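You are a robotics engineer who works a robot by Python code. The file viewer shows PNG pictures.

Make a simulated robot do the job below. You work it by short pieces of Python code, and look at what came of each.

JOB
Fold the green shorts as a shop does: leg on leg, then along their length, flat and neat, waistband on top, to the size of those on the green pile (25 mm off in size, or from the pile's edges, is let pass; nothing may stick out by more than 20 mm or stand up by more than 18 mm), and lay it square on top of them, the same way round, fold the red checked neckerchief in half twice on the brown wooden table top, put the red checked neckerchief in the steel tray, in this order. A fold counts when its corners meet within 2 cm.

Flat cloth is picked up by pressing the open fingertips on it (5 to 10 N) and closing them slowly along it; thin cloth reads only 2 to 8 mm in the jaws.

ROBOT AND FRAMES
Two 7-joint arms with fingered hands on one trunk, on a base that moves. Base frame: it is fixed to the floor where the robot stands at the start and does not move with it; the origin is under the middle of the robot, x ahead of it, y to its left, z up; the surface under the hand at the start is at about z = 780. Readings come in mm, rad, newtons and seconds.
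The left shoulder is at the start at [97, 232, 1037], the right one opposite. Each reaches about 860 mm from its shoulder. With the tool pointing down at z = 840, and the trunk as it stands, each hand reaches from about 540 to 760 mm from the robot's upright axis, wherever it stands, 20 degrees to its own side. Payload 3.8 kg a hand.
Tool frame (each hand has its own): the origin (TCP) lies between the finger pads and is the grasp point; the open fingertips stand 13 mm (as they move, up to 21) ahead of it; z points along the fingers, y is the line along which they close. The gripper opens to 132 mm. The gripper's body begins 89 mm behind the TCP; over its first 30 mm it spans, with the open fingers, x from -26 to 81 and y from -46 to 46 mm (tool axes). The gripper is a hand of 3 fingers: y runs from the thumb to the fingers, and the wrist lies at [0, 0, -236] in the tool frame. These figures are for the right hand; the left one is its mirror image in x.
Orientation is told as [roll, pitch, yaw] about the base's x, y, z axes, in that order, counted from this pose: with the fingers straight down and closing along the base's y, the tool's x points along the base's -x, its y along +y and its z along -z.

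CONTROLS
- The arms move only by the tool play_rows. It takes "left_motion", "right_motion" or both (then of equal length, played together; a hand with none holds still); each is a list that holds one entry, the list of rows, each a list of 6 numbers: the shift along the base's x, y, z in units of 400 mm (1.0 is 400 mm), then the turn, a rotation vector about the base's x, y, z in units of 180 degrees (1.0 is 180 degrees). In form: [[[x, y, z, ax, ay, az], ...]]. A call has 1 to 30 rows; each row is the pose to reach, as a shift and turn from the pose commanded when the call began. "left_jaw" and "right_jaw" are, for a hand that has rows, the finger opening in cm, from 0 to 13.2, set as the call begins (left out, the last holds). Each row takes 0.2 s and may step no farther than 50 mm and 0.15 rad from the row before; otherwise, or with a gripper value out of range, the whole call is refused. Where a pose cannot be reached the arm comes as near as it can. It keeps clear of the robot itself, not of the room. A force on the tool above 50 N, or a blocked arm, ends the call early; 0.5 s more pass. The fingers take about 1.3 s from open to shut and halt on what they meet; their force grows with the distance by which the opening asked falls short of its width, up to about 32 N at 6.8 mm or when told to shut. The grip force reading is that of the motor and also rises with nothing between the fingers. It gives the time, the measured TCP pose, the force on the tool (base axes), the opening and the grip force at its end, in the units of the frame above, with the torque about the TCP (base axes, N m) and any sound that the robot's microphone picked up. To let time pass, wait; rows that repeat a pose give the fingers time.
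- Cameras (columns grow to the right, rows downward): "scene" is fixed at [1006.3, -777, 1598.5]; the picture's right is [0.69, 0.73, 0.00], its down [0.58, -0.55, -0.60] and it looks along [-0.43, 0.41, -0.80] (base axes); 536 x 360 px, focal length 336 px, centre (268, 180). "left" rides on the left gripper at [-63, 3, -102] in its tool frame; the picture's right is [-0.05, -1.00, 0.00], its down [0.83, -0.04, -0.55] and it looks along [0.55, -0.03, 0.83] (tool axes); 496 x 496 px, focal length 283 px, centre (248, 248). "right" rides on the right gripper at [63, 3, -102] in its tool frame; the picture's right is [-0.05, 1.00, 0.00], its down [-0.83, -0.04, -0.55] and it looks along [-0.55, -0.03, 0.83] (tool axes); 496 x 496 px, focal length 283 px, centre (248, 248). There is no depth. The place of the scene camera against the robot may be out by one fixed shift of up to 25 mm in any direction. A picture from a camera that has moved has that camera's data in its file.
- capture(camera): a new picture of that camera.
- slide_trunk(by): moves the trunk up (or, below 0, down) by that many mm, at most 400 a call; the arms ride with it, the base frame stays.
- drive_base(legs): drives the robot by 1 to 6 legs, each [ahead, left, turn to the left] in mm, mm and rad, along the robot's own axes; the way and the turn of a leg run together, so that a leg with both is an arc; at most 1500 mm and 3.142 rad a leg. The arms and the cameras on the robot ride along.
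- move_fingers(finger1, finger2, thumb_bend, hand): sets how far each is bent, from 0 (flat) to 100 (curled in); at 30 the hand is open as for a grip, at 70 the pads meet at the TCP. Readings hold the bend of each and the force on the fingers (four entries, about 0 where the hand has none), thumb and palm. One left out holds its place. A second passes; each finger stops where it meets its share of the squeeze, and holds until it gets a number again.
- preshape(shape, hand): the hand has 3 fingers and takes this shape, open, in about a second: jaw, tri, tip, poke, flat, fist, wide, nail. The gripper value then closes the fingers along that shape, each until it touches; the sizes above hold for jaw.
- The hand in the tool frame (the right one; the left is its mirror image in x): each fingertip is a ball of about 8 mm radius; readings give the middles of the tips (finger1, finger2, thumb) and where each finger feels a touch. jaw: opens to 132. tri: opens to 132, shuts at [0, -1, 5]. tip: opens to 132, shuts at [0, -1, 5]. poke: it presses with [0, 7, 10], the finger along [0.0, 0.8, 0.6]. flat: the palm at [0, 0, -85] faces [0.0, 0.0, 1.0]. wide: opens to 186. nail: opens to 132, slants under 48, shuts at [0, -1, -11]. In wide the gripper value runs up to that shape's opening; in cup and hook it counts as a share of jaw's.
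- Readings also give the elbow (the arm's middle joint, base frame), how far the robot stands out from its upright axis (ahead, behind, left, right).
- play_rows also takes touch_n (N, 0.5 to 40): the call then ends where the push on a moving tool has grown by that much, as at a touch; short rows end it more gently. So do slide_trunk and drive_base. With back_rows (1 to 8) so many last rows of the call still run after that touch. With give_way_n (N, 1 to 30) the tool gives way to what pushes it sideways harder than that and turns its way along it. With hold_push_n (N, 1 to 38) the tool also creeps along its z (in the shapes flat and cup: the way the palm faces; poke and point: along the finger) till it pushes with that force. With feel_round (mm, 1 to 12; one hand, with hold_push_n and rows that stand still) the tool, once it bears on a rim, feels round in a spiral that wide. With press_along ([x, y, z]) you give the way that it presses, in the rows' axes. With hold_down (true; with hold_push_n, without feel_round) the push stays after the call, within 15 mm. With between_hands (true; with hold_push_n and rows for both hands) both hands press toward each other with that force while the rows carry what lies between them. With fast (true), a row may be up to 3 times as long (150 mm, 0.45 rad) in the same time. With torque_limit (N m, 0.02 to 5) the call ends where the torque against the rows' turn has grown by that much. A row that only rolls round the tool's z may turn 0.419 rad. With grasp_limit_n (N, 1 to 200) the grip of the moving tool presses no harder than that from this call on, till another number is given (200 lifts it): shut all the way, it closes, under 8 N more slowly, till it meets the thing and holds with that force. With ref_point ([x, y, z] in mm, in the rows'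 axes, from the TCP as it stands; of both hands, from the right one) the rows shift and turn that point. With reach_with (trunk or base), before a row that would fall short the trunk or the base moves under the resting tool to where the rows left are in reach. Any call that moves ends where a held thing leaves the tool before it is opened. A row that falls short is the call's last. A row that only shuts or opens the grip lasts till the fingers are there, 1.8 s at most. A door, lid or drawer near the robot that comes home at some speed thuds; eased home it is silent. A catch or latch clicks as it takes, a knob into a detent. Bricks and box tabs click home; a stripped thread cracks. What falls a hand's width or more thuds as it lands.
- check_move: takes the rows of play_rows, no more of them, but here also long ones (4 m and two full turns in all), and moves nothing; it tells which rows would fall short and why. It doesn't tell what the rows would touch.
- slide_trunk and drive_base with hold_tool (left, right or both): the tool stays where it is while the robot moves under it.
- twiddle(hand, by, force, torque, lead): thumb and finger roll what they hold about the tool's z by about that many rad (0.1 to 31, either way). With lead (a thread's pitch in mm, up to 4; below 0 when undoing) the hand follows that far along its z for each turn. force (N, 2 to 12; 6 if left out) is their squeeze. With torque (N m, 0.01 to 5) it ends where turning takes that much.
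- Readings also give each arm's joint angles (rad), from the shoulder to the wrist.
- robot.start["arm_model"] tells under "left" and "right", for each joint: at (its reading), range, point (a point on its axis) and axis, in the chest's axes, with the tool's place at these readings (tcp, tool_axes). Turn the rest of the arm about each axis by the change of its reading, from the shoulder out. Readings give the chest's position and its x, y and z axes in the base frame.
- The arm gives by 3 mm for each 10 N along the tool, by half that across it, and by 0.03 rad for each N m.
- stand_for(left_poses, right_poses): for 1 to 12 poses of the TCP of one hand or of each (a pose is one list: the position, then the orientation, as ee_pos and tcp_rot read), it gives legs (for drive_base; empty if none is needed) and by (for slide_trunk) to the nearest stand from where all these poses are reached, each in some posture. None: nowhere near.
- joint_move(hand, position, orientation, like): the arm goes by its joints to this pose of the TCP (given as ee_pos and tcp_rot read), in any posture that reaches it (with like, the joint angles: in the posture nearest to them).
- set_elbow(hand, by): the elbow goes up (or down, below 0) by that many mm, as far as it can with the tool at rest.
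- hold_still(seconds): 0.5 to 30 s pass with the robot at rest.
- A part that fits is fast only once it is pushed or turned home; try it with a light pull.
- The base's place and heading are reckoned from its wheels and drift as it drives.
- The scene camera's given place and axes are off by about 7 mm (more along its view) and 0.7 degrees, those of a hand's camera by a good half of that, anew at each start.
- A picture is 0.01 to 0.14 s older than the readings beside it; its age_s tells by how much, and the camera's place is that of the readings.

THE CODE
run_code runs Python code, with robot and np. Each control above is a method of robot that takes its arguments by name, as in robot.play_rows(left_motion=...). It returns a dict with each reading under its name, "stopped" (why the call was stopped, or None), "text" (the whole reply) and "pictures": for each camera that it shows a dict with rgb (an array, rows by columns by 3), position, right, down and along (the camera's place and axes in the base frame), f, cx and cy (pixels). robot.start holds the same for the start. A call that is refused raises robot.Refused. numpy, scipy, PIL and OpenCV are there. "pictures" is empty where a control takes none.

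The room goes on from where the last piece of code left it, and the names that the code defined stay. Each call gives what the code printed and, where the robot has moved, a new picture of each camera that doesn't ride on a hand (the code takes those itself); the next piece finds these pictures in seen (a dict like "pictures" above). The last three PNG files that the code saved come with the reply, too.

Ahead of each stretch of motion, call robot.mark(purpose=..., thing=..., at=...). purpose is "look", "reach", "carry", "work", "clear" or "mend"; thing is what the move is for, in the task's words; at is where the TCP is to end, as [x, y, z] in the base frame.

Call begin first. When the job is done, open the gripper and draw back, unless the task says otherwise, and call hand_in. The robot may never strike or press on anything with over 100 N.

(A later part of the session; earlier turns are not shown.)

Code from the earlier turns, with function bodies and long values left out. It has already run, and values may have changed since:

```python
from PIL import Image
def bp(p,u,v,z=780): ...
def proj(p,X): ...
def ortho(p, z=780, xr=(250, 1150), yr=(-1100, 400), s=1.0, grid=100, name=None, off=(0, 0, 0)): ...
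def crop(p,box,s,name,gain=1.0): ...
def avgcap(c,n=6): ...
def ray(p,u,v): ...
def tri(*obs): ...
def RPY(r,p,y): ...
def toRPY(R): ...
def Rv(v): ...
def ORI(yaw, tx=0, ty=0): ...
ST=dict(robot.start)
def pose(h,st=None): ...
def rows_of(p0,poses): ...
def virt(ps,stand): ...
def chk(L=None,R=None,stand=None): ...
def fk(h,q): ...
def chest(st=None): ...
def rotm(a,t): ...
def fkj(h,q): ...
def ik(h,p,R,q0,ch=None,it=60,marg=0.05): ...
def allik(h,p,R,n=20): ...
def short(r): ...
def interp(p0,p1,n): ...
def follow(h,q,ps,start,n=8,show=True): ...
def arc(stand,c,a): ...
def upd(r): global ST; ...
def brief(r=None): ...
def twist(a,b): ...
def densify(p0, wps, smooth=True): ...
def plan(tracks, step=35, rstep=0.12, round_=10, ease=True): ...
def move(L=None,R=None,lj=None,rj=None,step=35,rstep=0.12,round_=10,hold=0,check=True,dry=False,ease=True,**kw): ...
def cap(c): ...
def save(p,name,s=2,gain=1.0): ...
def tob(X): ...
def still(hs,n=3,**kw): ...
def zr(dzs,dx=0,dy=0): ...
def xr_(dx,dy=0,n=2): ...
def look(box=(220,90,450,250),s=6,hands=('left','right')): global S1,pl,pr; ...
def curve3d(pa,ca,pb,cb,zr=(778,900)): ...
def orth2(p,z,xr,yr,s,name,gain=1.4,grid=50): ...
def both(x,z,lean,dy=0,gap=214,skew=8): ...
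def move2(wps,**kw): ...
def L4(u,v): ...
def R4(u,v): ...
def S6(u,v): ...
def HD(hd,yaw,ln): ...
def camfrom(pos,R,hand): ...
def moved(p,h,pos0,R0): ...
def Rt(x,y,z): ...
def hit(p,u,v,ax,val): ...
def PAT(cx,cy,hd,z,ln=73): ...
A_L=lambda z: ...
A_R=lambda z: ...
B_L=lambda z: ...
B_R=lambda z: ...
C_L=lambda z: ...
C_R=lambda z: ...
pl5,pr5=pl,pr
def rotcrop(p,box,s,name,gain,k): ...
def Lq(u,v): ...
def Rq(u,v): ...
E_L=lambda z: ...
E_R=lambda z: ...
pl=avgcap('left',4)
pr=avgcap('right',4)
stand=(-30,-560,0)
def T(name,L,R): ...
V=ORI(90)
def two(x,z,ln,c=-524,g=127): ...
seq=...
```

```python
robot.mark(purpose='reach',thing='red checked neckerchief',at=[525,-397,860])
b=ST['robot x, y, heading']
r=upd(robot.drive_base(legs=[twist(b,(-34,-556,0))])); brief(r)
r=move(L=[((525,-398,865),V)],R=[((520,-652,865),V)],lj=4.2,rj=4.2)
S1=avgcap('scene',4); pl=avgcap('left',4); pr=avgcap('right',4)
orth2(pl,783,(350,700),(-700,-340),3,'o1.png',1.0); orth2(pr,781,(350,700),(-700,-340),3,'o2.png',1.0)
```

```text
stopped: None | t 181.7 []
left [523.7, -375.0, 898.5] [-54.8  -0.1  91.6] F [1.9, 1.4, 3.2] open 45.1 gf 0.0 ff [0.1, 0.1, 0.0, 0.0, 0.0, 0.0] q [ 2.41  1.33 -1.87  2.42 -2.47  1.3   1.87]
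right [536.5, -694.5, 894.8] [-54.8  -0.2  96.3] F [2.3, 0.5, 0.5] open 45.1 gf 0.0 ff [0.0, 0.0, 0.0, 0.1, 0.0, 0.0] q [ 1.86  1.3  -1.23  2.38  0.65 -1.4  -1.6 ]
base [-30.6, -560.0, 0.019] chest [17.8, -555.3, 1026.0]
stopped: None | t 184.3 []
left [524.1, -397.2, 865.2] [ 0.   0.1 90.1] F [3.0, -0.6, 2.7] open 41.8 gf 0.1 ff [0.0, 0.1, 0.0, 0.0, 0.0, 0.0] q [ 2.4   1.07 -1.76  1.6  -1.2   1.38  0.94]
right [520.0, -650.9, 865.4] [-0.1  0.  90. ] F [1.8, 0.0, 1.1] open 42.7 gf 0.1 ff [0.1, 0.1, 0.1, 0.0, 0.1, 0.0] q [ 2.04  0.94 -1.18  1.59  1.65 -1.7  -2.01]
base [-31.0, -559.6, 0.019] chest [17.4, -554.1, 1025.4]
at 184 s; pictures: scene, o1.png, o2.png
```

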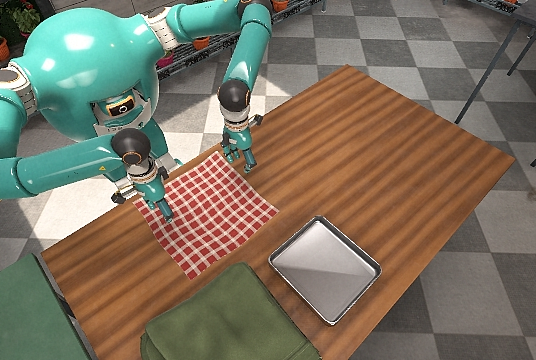

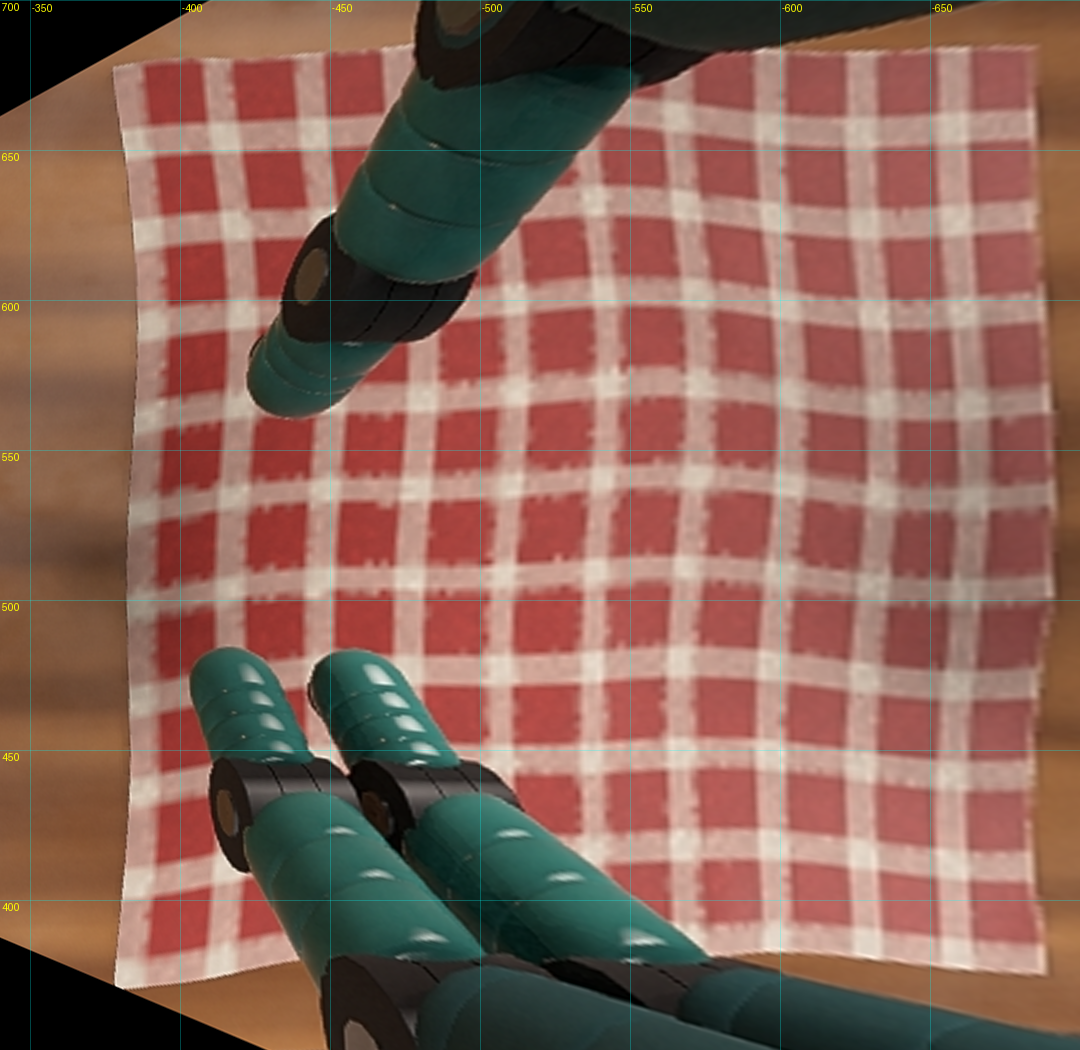

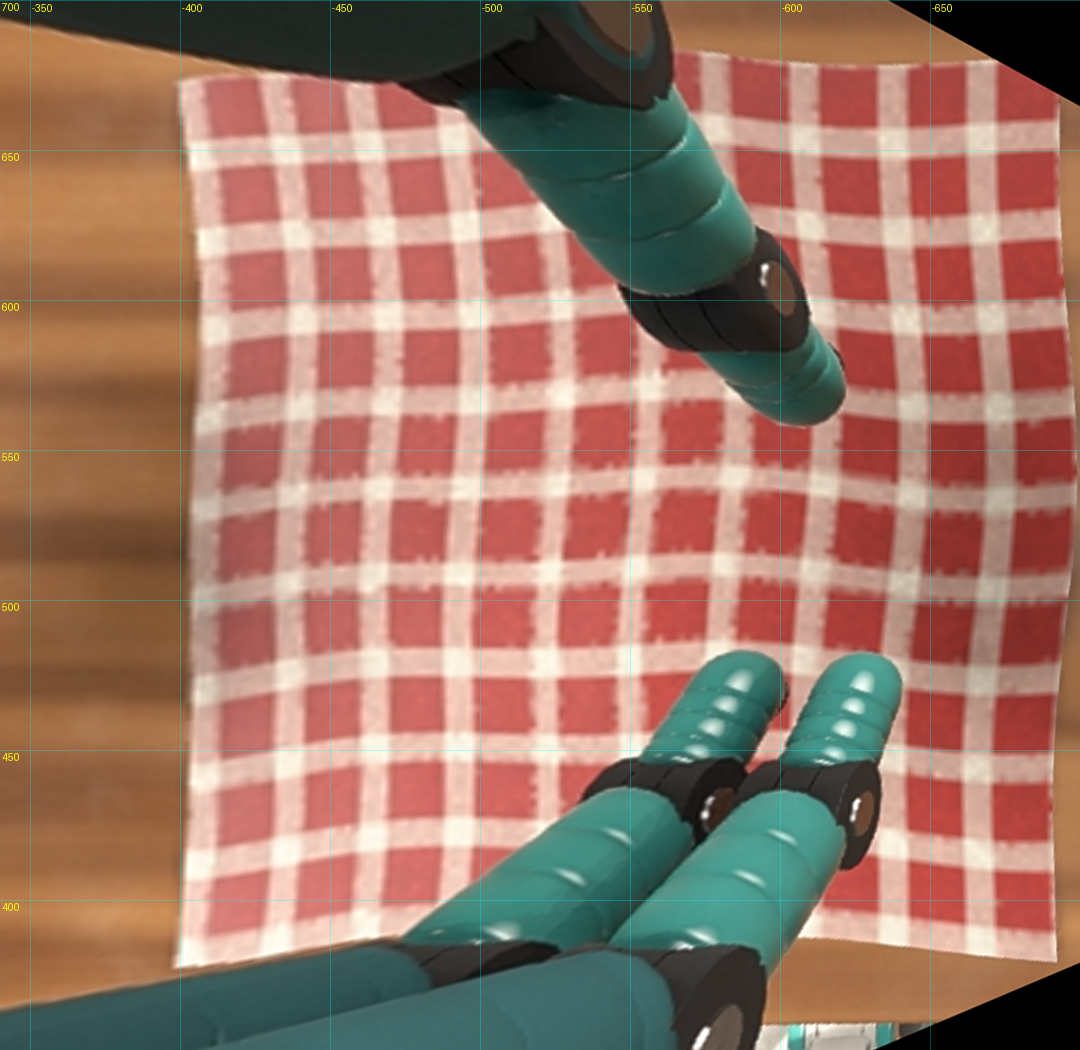

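```python
robot.mark(purpose='reach',thing='red checked neckerchief',at=[529,-411,797])
r=move(L=[((529,-411,801),V)],R=[((529,-671,799),V)],step=28)
pl=avgcap('left',3); pr=avgcap('right',3)
orth2(pl,783,(460,600),(-490,-360),7,'o1.png',1.0,grid=10); orth2(pr,781,(460,600),(-720,-590),7,'o2.png',1.0,grid=10)
print(ST['left_fingertips'],ST['right_fingertips'],ST['left_moment'],ST['right_moment'])
```

```text
stopped: None | t 185.7 []
left [529.4, -411.3, 801.3] [-0.1  0.  90.1] F [3.2, -0.5, 2.9] open 41.8 gf 0.1 ff [0.0, 0.1, 0.2, 0.0, 0.0, 0.1] q [ 2.3   1.   -1.81  1.59 -1.26  1.25  0.97]
right [528.6, -671.4, 798.4] [-0.1  0.  90. ] F [1.7, 0.1, 1.0] open 42.7 gf 0.0 ff [0.0, 0.1, 0.0, 0.1, 0.1, 0.0] q [ 1.93  0.96 -1.23  1.6   1.57 -1.58 -2.06]
base [-31.0, -559.6, 0.019] chest [17.1, -554.3, 1027.2]
[[-11.9, 29.3, 5.3], [12.4, 28.9, 5.0], [-0.2, -30.5, 4.3]] [[12.4, 28.7, 5.3], [-12.3, 28.2, 5.5], [-0.5, -30.3, 4.1]] [0.14, 0.5, -0.01] [0.01, 0.33, 0.01]
at 186 s; pictures: scene, o1.png, o2.png
```

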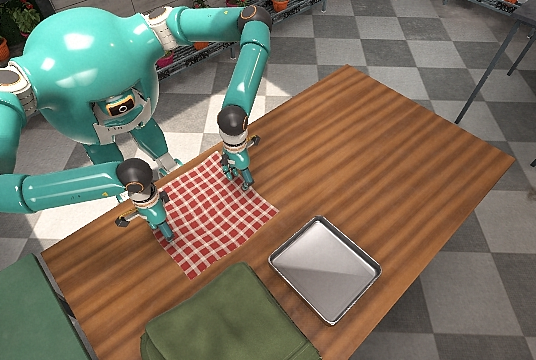

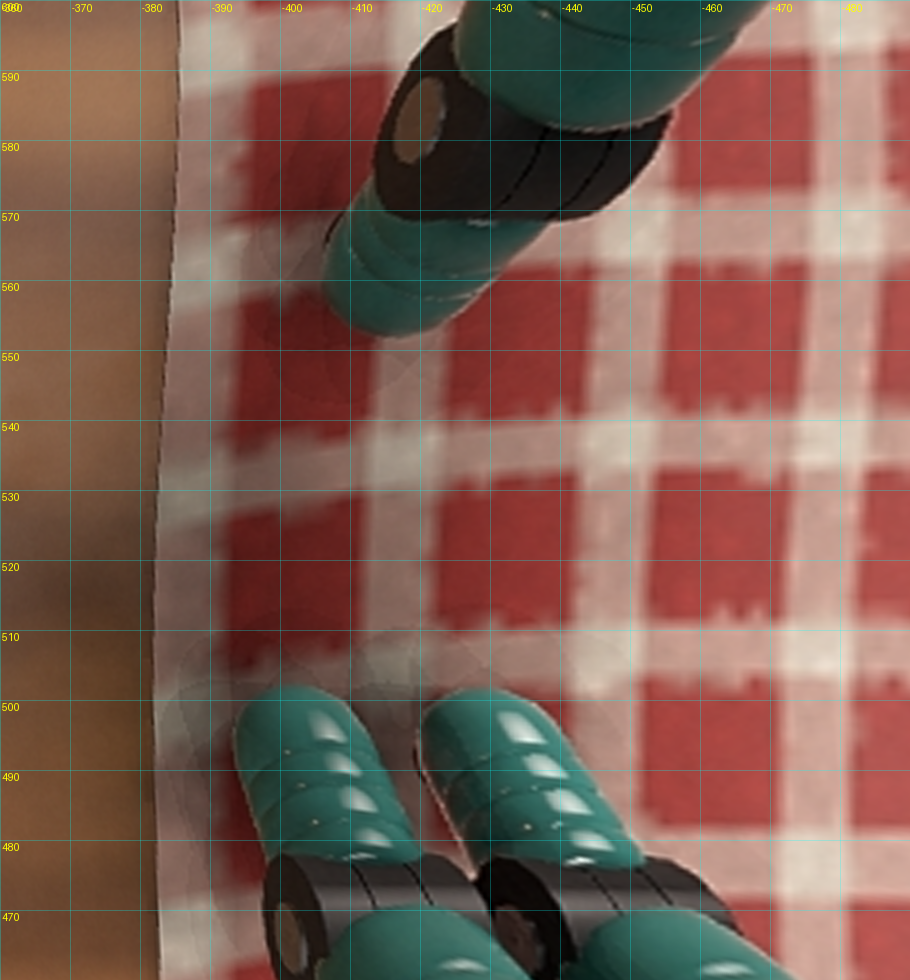

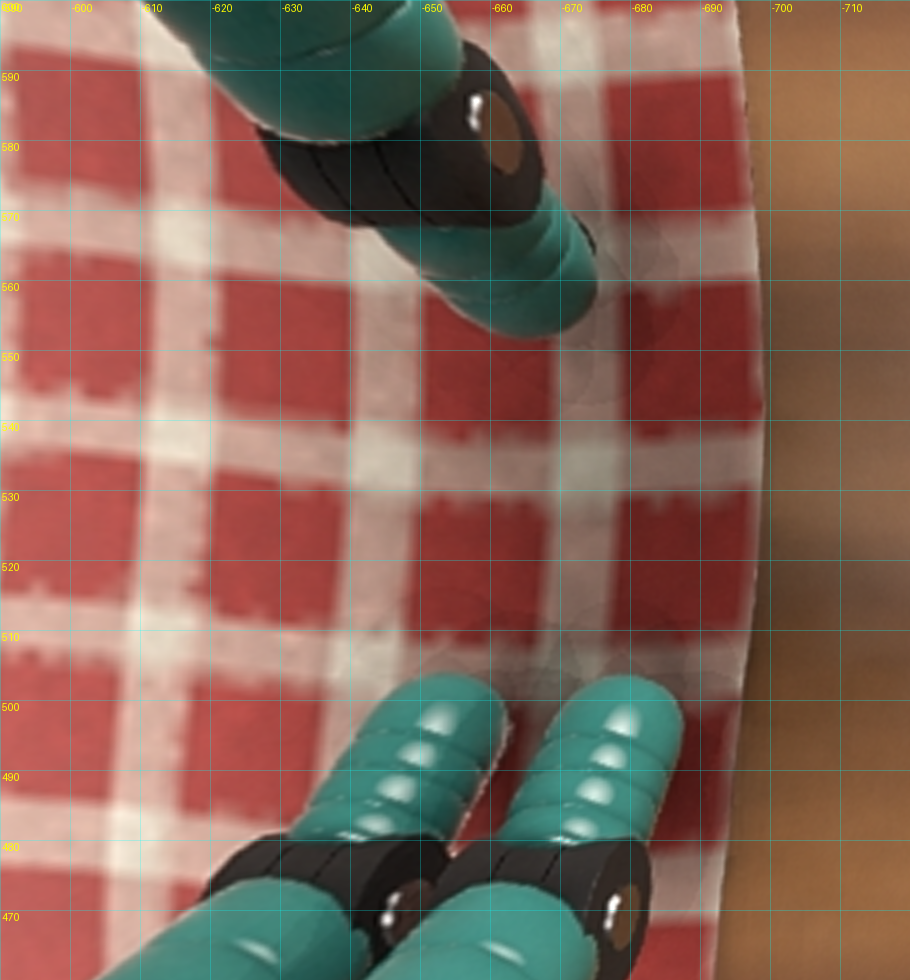

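```python
robot.mark(purpose='work',thing='red checked neckerchief',at=[532,-407,795])
r=move(L=[((532.3,-407,797.5),V)],R=[((530.8,-674,794.5),V)])
r=still(('left','right'),4,hold_push_n=10); print(ST['left_moment'],ST['right_moment'],ST.get('left_touch'),ST.get('right_touch'))
```

```text
stopped: None | t 186.9 []
left [532.7, -407.3, 797.1] [-0.1  0.  90.1] F [3.0, -0.8, 2.8] open 41.8 gf 0.0 ff [0.0, 0.0, 0.1, 0.0, 0.0, 0.0] q [ 2.29  1.   -1.81  1.57 -1.27  1.25  0.96]
right [530.7, -673.6, 794.6] [-0.2  0.  90. ] F [1.6, 0.0, 1.1] open 42.7 gf 0.1 ff [0.0, 0.0, 0.0, 0.0, 0.0, 0.0] q [ 1.92  0.96 -1.24  1.59  1.57 -1.58 -2.07]
base [-31.0, -559.6, 0.019] chest [17.1, -554.3, 1027.2]
stopped: None | t 188.2 []
left [532.3, -407.5, 793.7] [ 0.   0.  90.1] F [3.5, 0.0, 8.4] open 42.2 gf 0.0 ff [0.1, 0.0, 0.0, 0.1, 0.1, 0.1] q [ 2.29  0.99 -1.81  1.57 -1.27  1.24  0.96]
right [530.9, -673.4, 790.3] [ 0.4  0.2 90. ] F [0.9, 0.7, 10.2] open 43.6 gf 0.1 ff [0.0, 0.0, 0.0, 0.0, 0.1, 0.1] q [ 1.92  0.95 -1.24  1.57  1.57 -1.58 -2.08]
base [-31.0, -559.6, 0.019] chest [16.0, -554.0, 1027.1]
[0.15, 0.66, -0.04] [-0.04, 0.6, -0.01] [[-11.5, 35.6, 6.9], [12.6, 34.7, 6.9], None] [None, None, [-4.6, -32.2, 14.2]]
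at 188 s; pictures: scene
```

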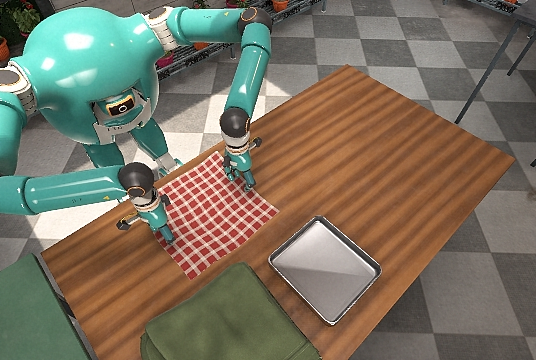

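```python
row=[0,0,0,0,1.3/180,0]
r=upd(robot.play_rows(left_motion=[[row]*3],right_motion=[[row]*3],hold_push_n=11)); brief(r)
print(ST['left_moment'],ST['right_moment'],r.get('left_touch'),r.get('right_touch'),ST['left_fingertips'],ST['right_fingertips'])
```

```text
stopped: None | t 189.1 []
left [533.5, -407.3, 793.7] [ 0.8 -0.1 89.7] F [3.1, 1.1, 10.7] open 42.2 gf 0.1 ff [0.1, 0.0, 0.0, 0.0, 0.1, 0.0] q [ 2.28  0.98 -1.8   1.55 -1.26  1.26  0.94]
right [530.6, -673.5, 790.4] [ 1.4 -0.1 90. ] F [2.4, -0.2, 10.2] open 42.0 gf 0.0 ff [0.0, 0.0, 0.0, 0.0, 3.4, 0.0] q [ 1.91  0.94 -1.23  1.56  1.58 -1.58 -2.09]
base [-30.9, -559.6, 0.019] chest [15.9, -554.0, 1027.1]
[0.12, 0.23, 0.03] [0.0, 0.4, 0.01] None [None, None, [3.0, -33.0, 14.1]] [[-11.7, 29.0, 5.2], [12.4, 28.9, 5.0], [0.4, -30.0, 3.8]] [[12.4, 28.7, 5.3], [-12.3, 28.2, 5.5], [-0.5, -30.3, 4.1]]
at 189 s; pictures: scene
```

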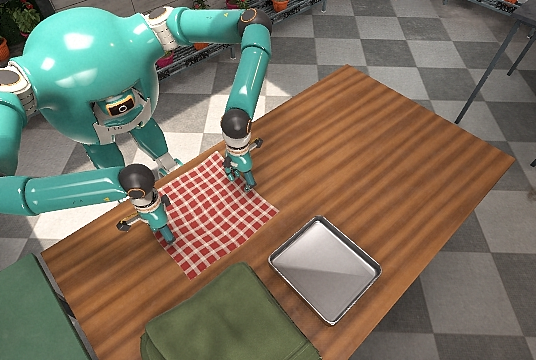

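```python
r=upd(robot.play_rows(left_motion=[[[0,0,0,0,-0.45/180,0]]*10],right_motion=[[[0,0,0,0,0.1/180,0]]*10],hold_push_n=10,left_jaw=0,right_jaw=0,grasp_limit_n=7)); brief(r)
print(ST['left_moment'],ST['right_moment'],ST['left_fingertips'],ST['right_fingertips'])
pl=avgcap('left',3); pr=avgcap('right',3); S1=avgcap('scene',3)
crop(pl,(120,100,380,330),4,'l.png',1.3); crop(pr,(120,100,380,330),4,'r.png',1.3); crop(S1,(120,130,300,290),6,'s.png',1.0)
```

```text
stopped: None | t 191.6 []
left [532.5, -408.7, 794.7] [ 0.4  0.1 89.7] F [2.1, -1.2, 12.0] open 0.0 gf 6.6 ff [0.0, 0.0, 0.0, 0.0, 0.0, 0.1] q [ 2.28  0.99 -1.8   1.56 -1.26  1.25  0.94]
right [532.4, -673.2, 791.8] [ 0.8 -0.2 90. ] F [4.1, 0.6, 10.9] open 0.0 gf 6.9 ff [0.0, 0.0, 0.0, 0.1, 5.6, 0.1] q [ 1.92  0.95 -1.23  1.56  1.57 -1.58 -2.09]
base [-31.0, -559.6, 0.019] chest [15.7, -554.1, 1027.1]
[0.12, 0.44, -0.03] [0.05, 0.18, 0.02] [[-11.7, 3.8, 6.4], [12.3, 3.9, 6.2], [0.0, -13.6, 4.6]] [[12.0, 2.7, 5.3], [-11.4, 2.0, 6.3], [-0.7, -10.8, 6.0]]
at 192 s; pictures: scene, l.png, r.png, s.png
```

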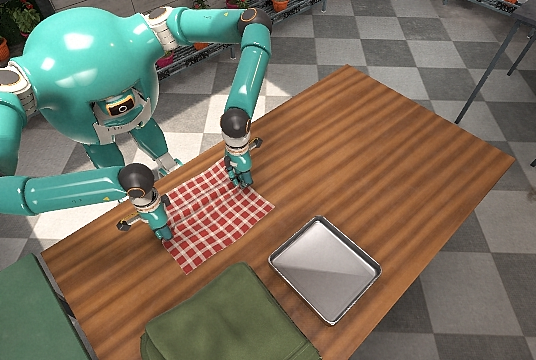

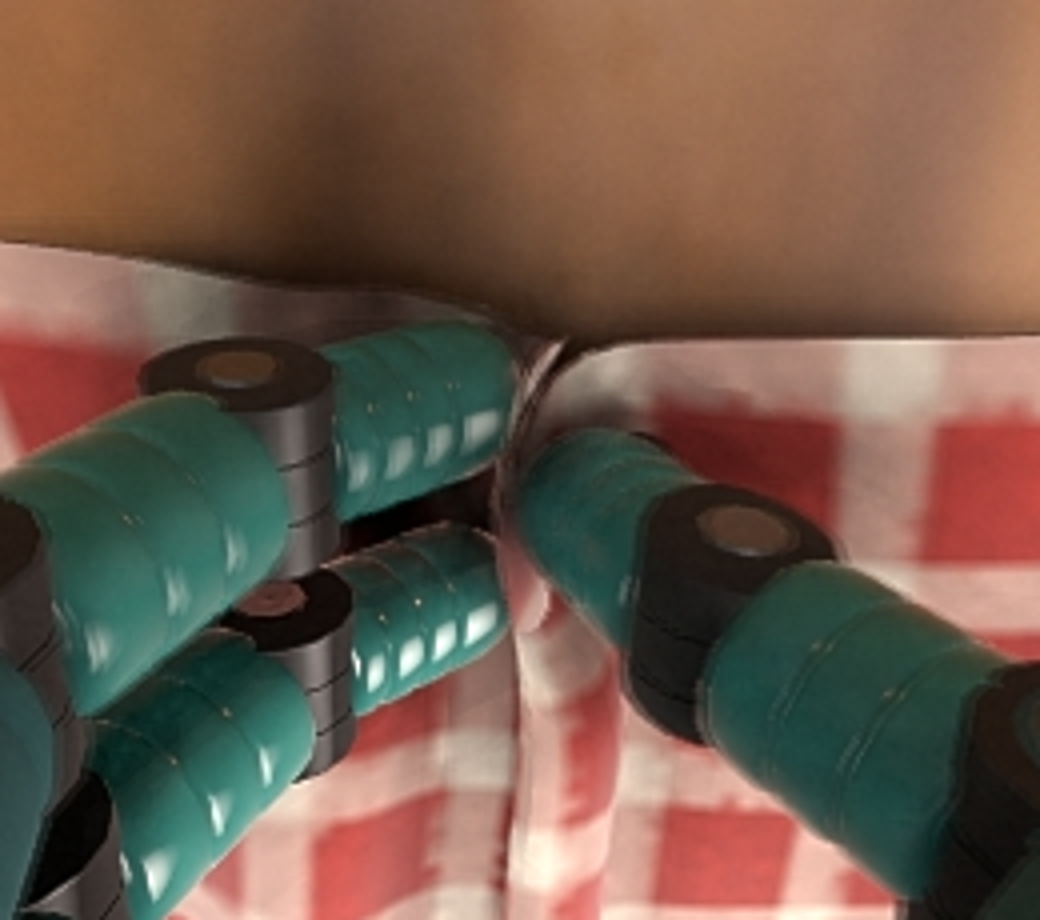

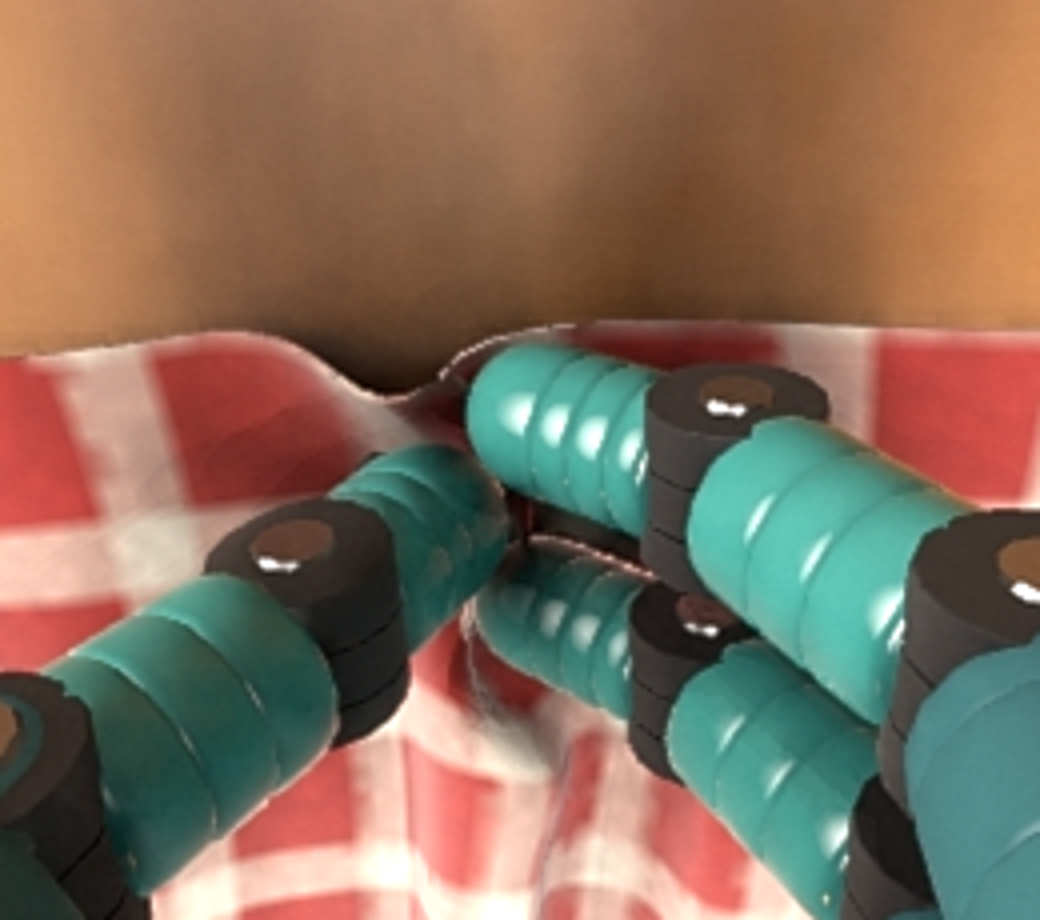

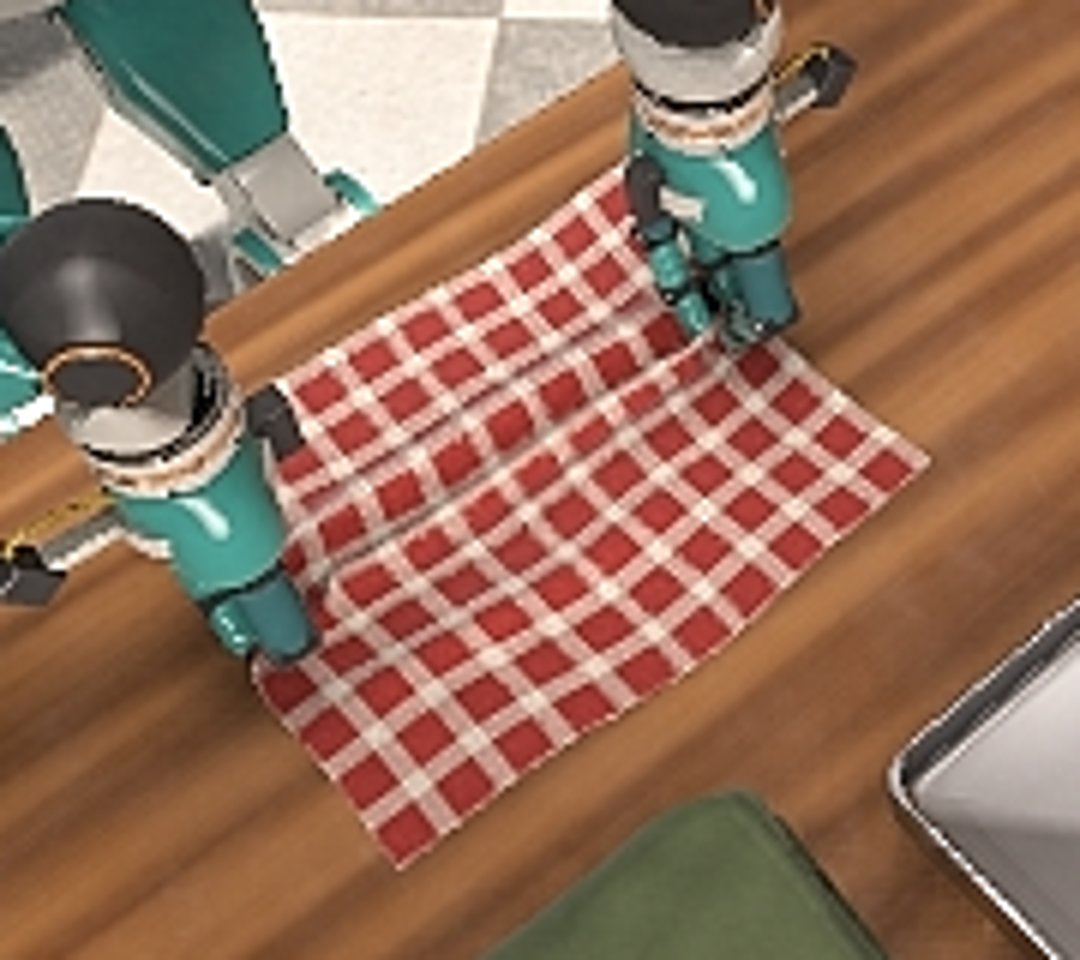

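```python
orth2(pl,783,(370,700),(-560,-360),3,'o1.png',1.1,grid=10*5); orth2(pr,781,(370,700),(-720,-520),3,'o2.png',1.1); orth2(S1,782,(330,700),(-740,-370),3,'o3.png',1.0)
```

```text
at 192 s; pictures: o1.png, o2.png, o3.png
```

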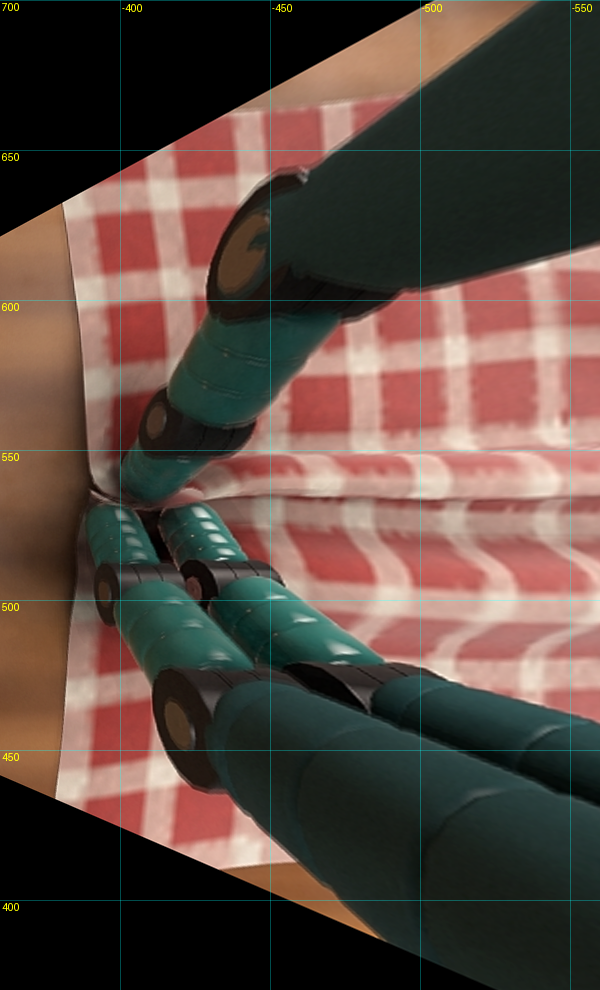

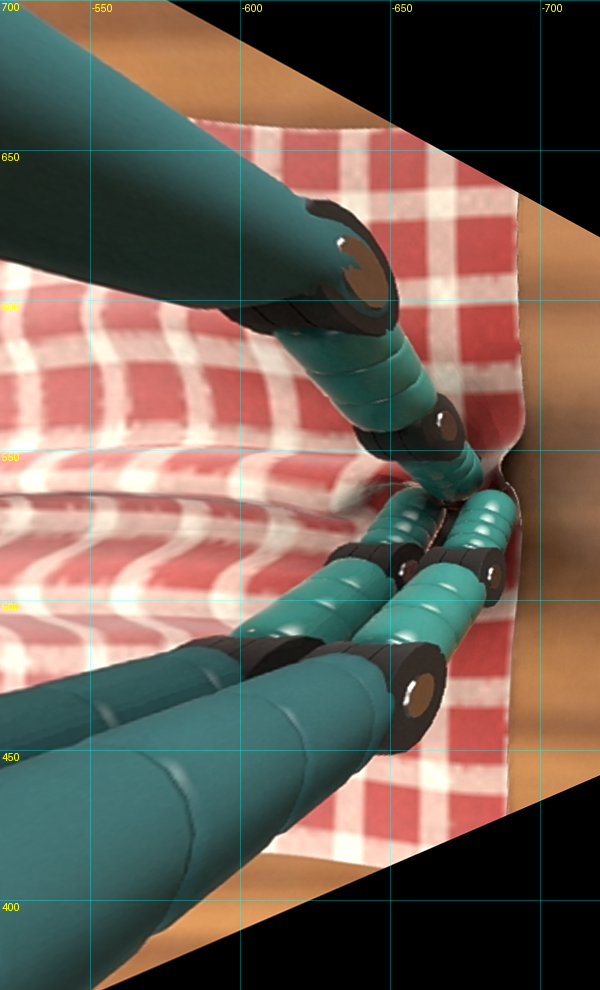

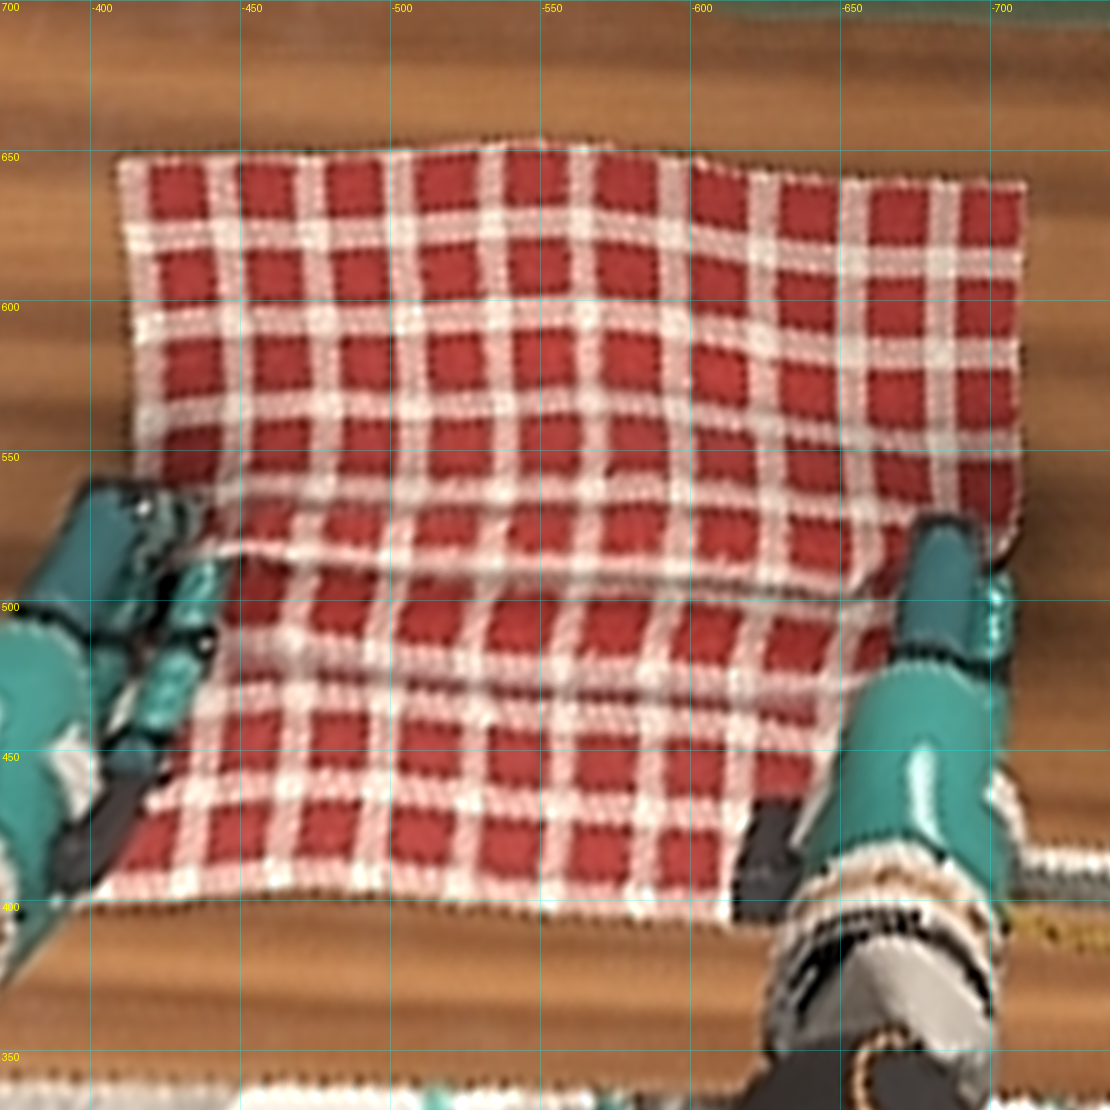

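```python
robot.mark(purpose='work',thing='red checked neckerchief',at=[560,-408,935])
r=move(L=[((532.5,-408,830),V),((550,-407.5,895),HD(0,90,5)),((590,-407.5,945),HD(0,90,25))],R=[((532.4,-673.5,828),V),((550,-674,893),HD(0,90,5)),((590,-674,943),HD(0,90,25))],step=20,grasp_limit_n=20,lj=0,rj=0)
pl=avgcap('left',2); pr=avgcap('right',2); S1=avgcap('scene',3)
save(pl,'l.png',2,1.2); save(pr,'r.png',2,1.2); crop(S1,(120,130,300,290),6,'s.png',1.0)
```

```text
stopped: None | t 194.4 []
left [590.3, -407.0, 941.3] [-24.6   0.1  90. ] F [2.6, -1.6, 2.9] open 0.0 gf 20.0 ff [0.0, 0.0, 0.1, 0.2, 0.1, 0.1] q [ 2.54  1.11 -1.77  1.69 -1.49  1.22  1.09]
right [588.1, -674.6, 937.2] [-24.4   0.1  90. ] F [1.8, 2.3, 0.8] open 0.0 gf 20.2 ff [0.0, 0.0, 0.0, 0.0, 0.0, 0.0] q [ 2.13  1.05 -1.17  1.7   1.38 -1.58 -2.  ]
base [-31.0, -559.6, 0.019] chest [17.3, -554.3, 1024.1]
at 195 s; pictures: scene, l.png, r.png, s.png
```

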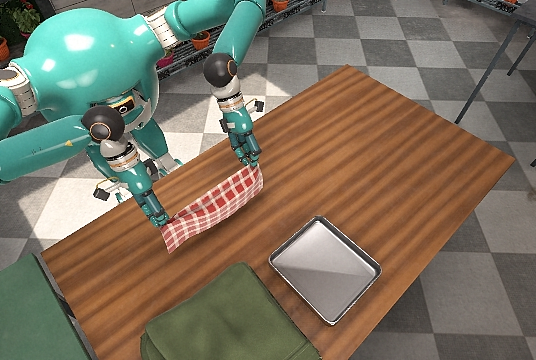

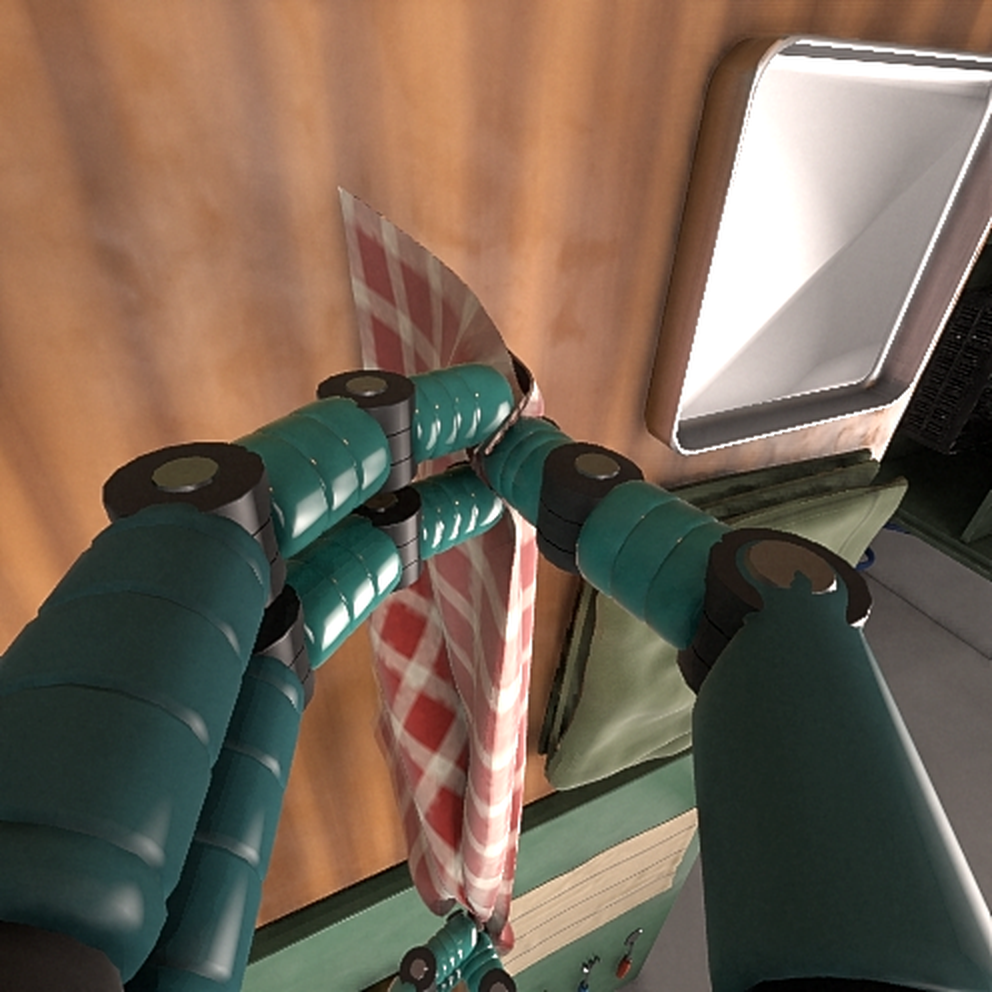

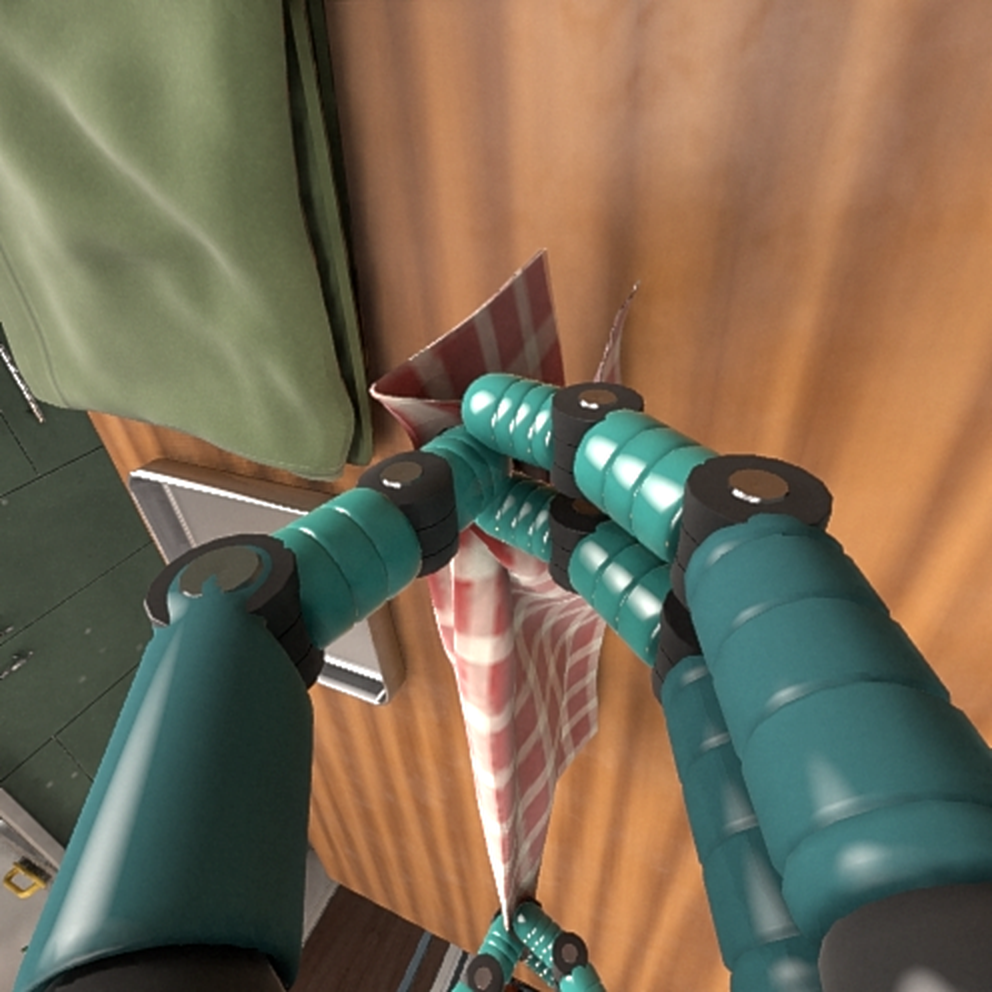

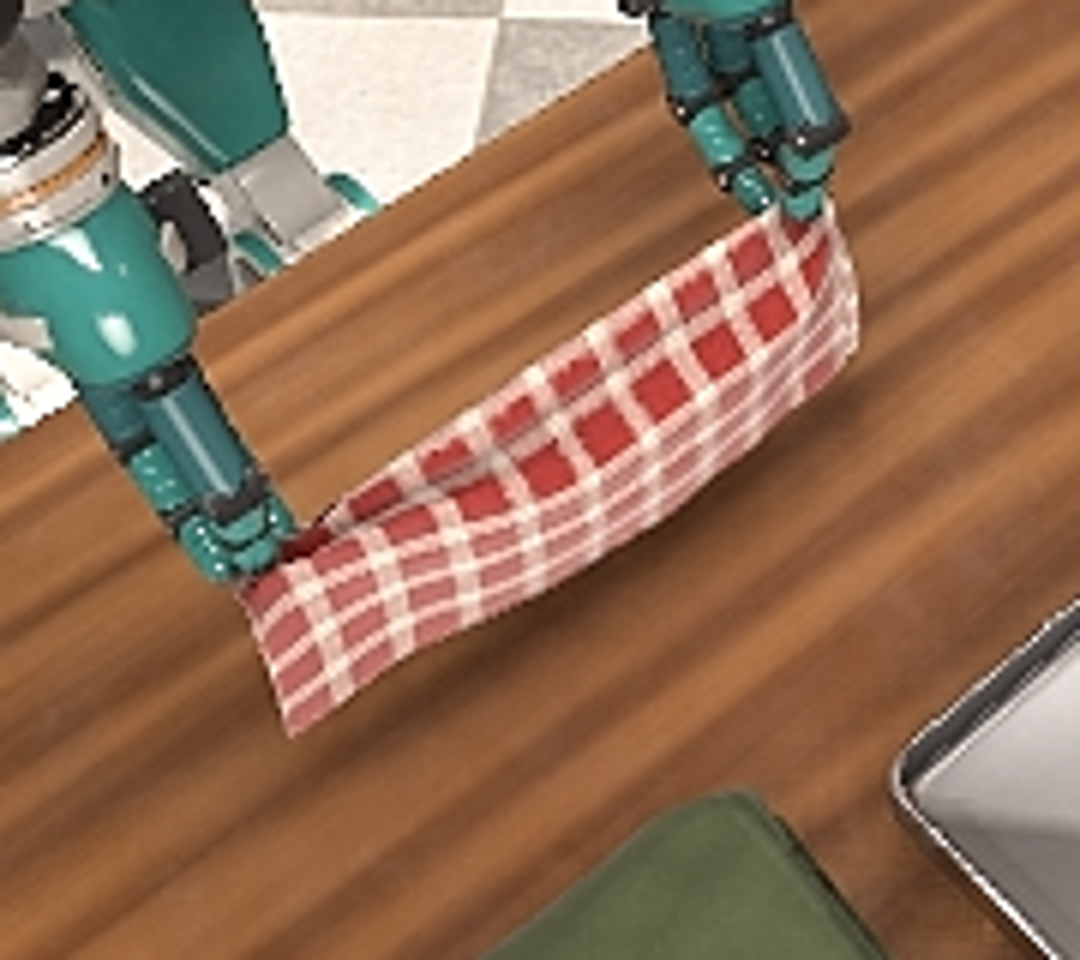

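```python
def W2(seq,yl=-407.5,yr=-674,dzr=-2.5):
    return [((x,yl,z),HD(0,90,ln)) for x,z,ln in seq],[((x,yr,z+dzr),HD(0,90,ln)) for x,z,ln in seq]
L,R=W2([(650,945,50),(672,935,62),(668,915,64)])
L2,R2=W2([(640,880,64),(600,845,62),(555,822,56),(510,817,52),(480,822,52),(470,860,45)])
move(L=L+L2,R=R+R2,dry=True)
robot.mark(purpose='work',thing='red checked neckerchief',at=[510,-407,817])
r=move(L=L,R=R,step=22)
pl=avgcap('left',2); pr=avgcap('right',2); S1=avgcap('scene',3)
save(pl,'l.png',2,1.2); save(pr,'r.png',2,1.2); crop(S1,(120,130,300,290),6,'s.png',1.0)
```

```text
CHECK 15 rows: every row is in reach
stopped: None | t 197.8 []
left [668.0, -407.4, 914.6] [-63.8  -0.2  90.4] F [1.8, 0.6, 3.1] open 0.0 gf 20.2 ff [0.1, 0.1, 0.0, 0.0, 0.0, 0.0] q [ 2.33  1.1  -1.85  1.92 -2.61  1.08  1.8 ]
right [667.9, -674.0, 912.5] [-63.7   0.1  90.2] F [2.5, 1.9, 0.3] open 0.0 gf 19.7 ff [0.1, 0.0, 0.1, 0.1, 0.0, 0.1] q [ 1.92  1.07 -1.3   1.92  0.47 -1.29 -1.64]
base [-31.0, -559.6, 0.019] chest [17.2, -554.1, 1026.4]
at 198 s; pictures: scene, l.png, r.png, s.png
```

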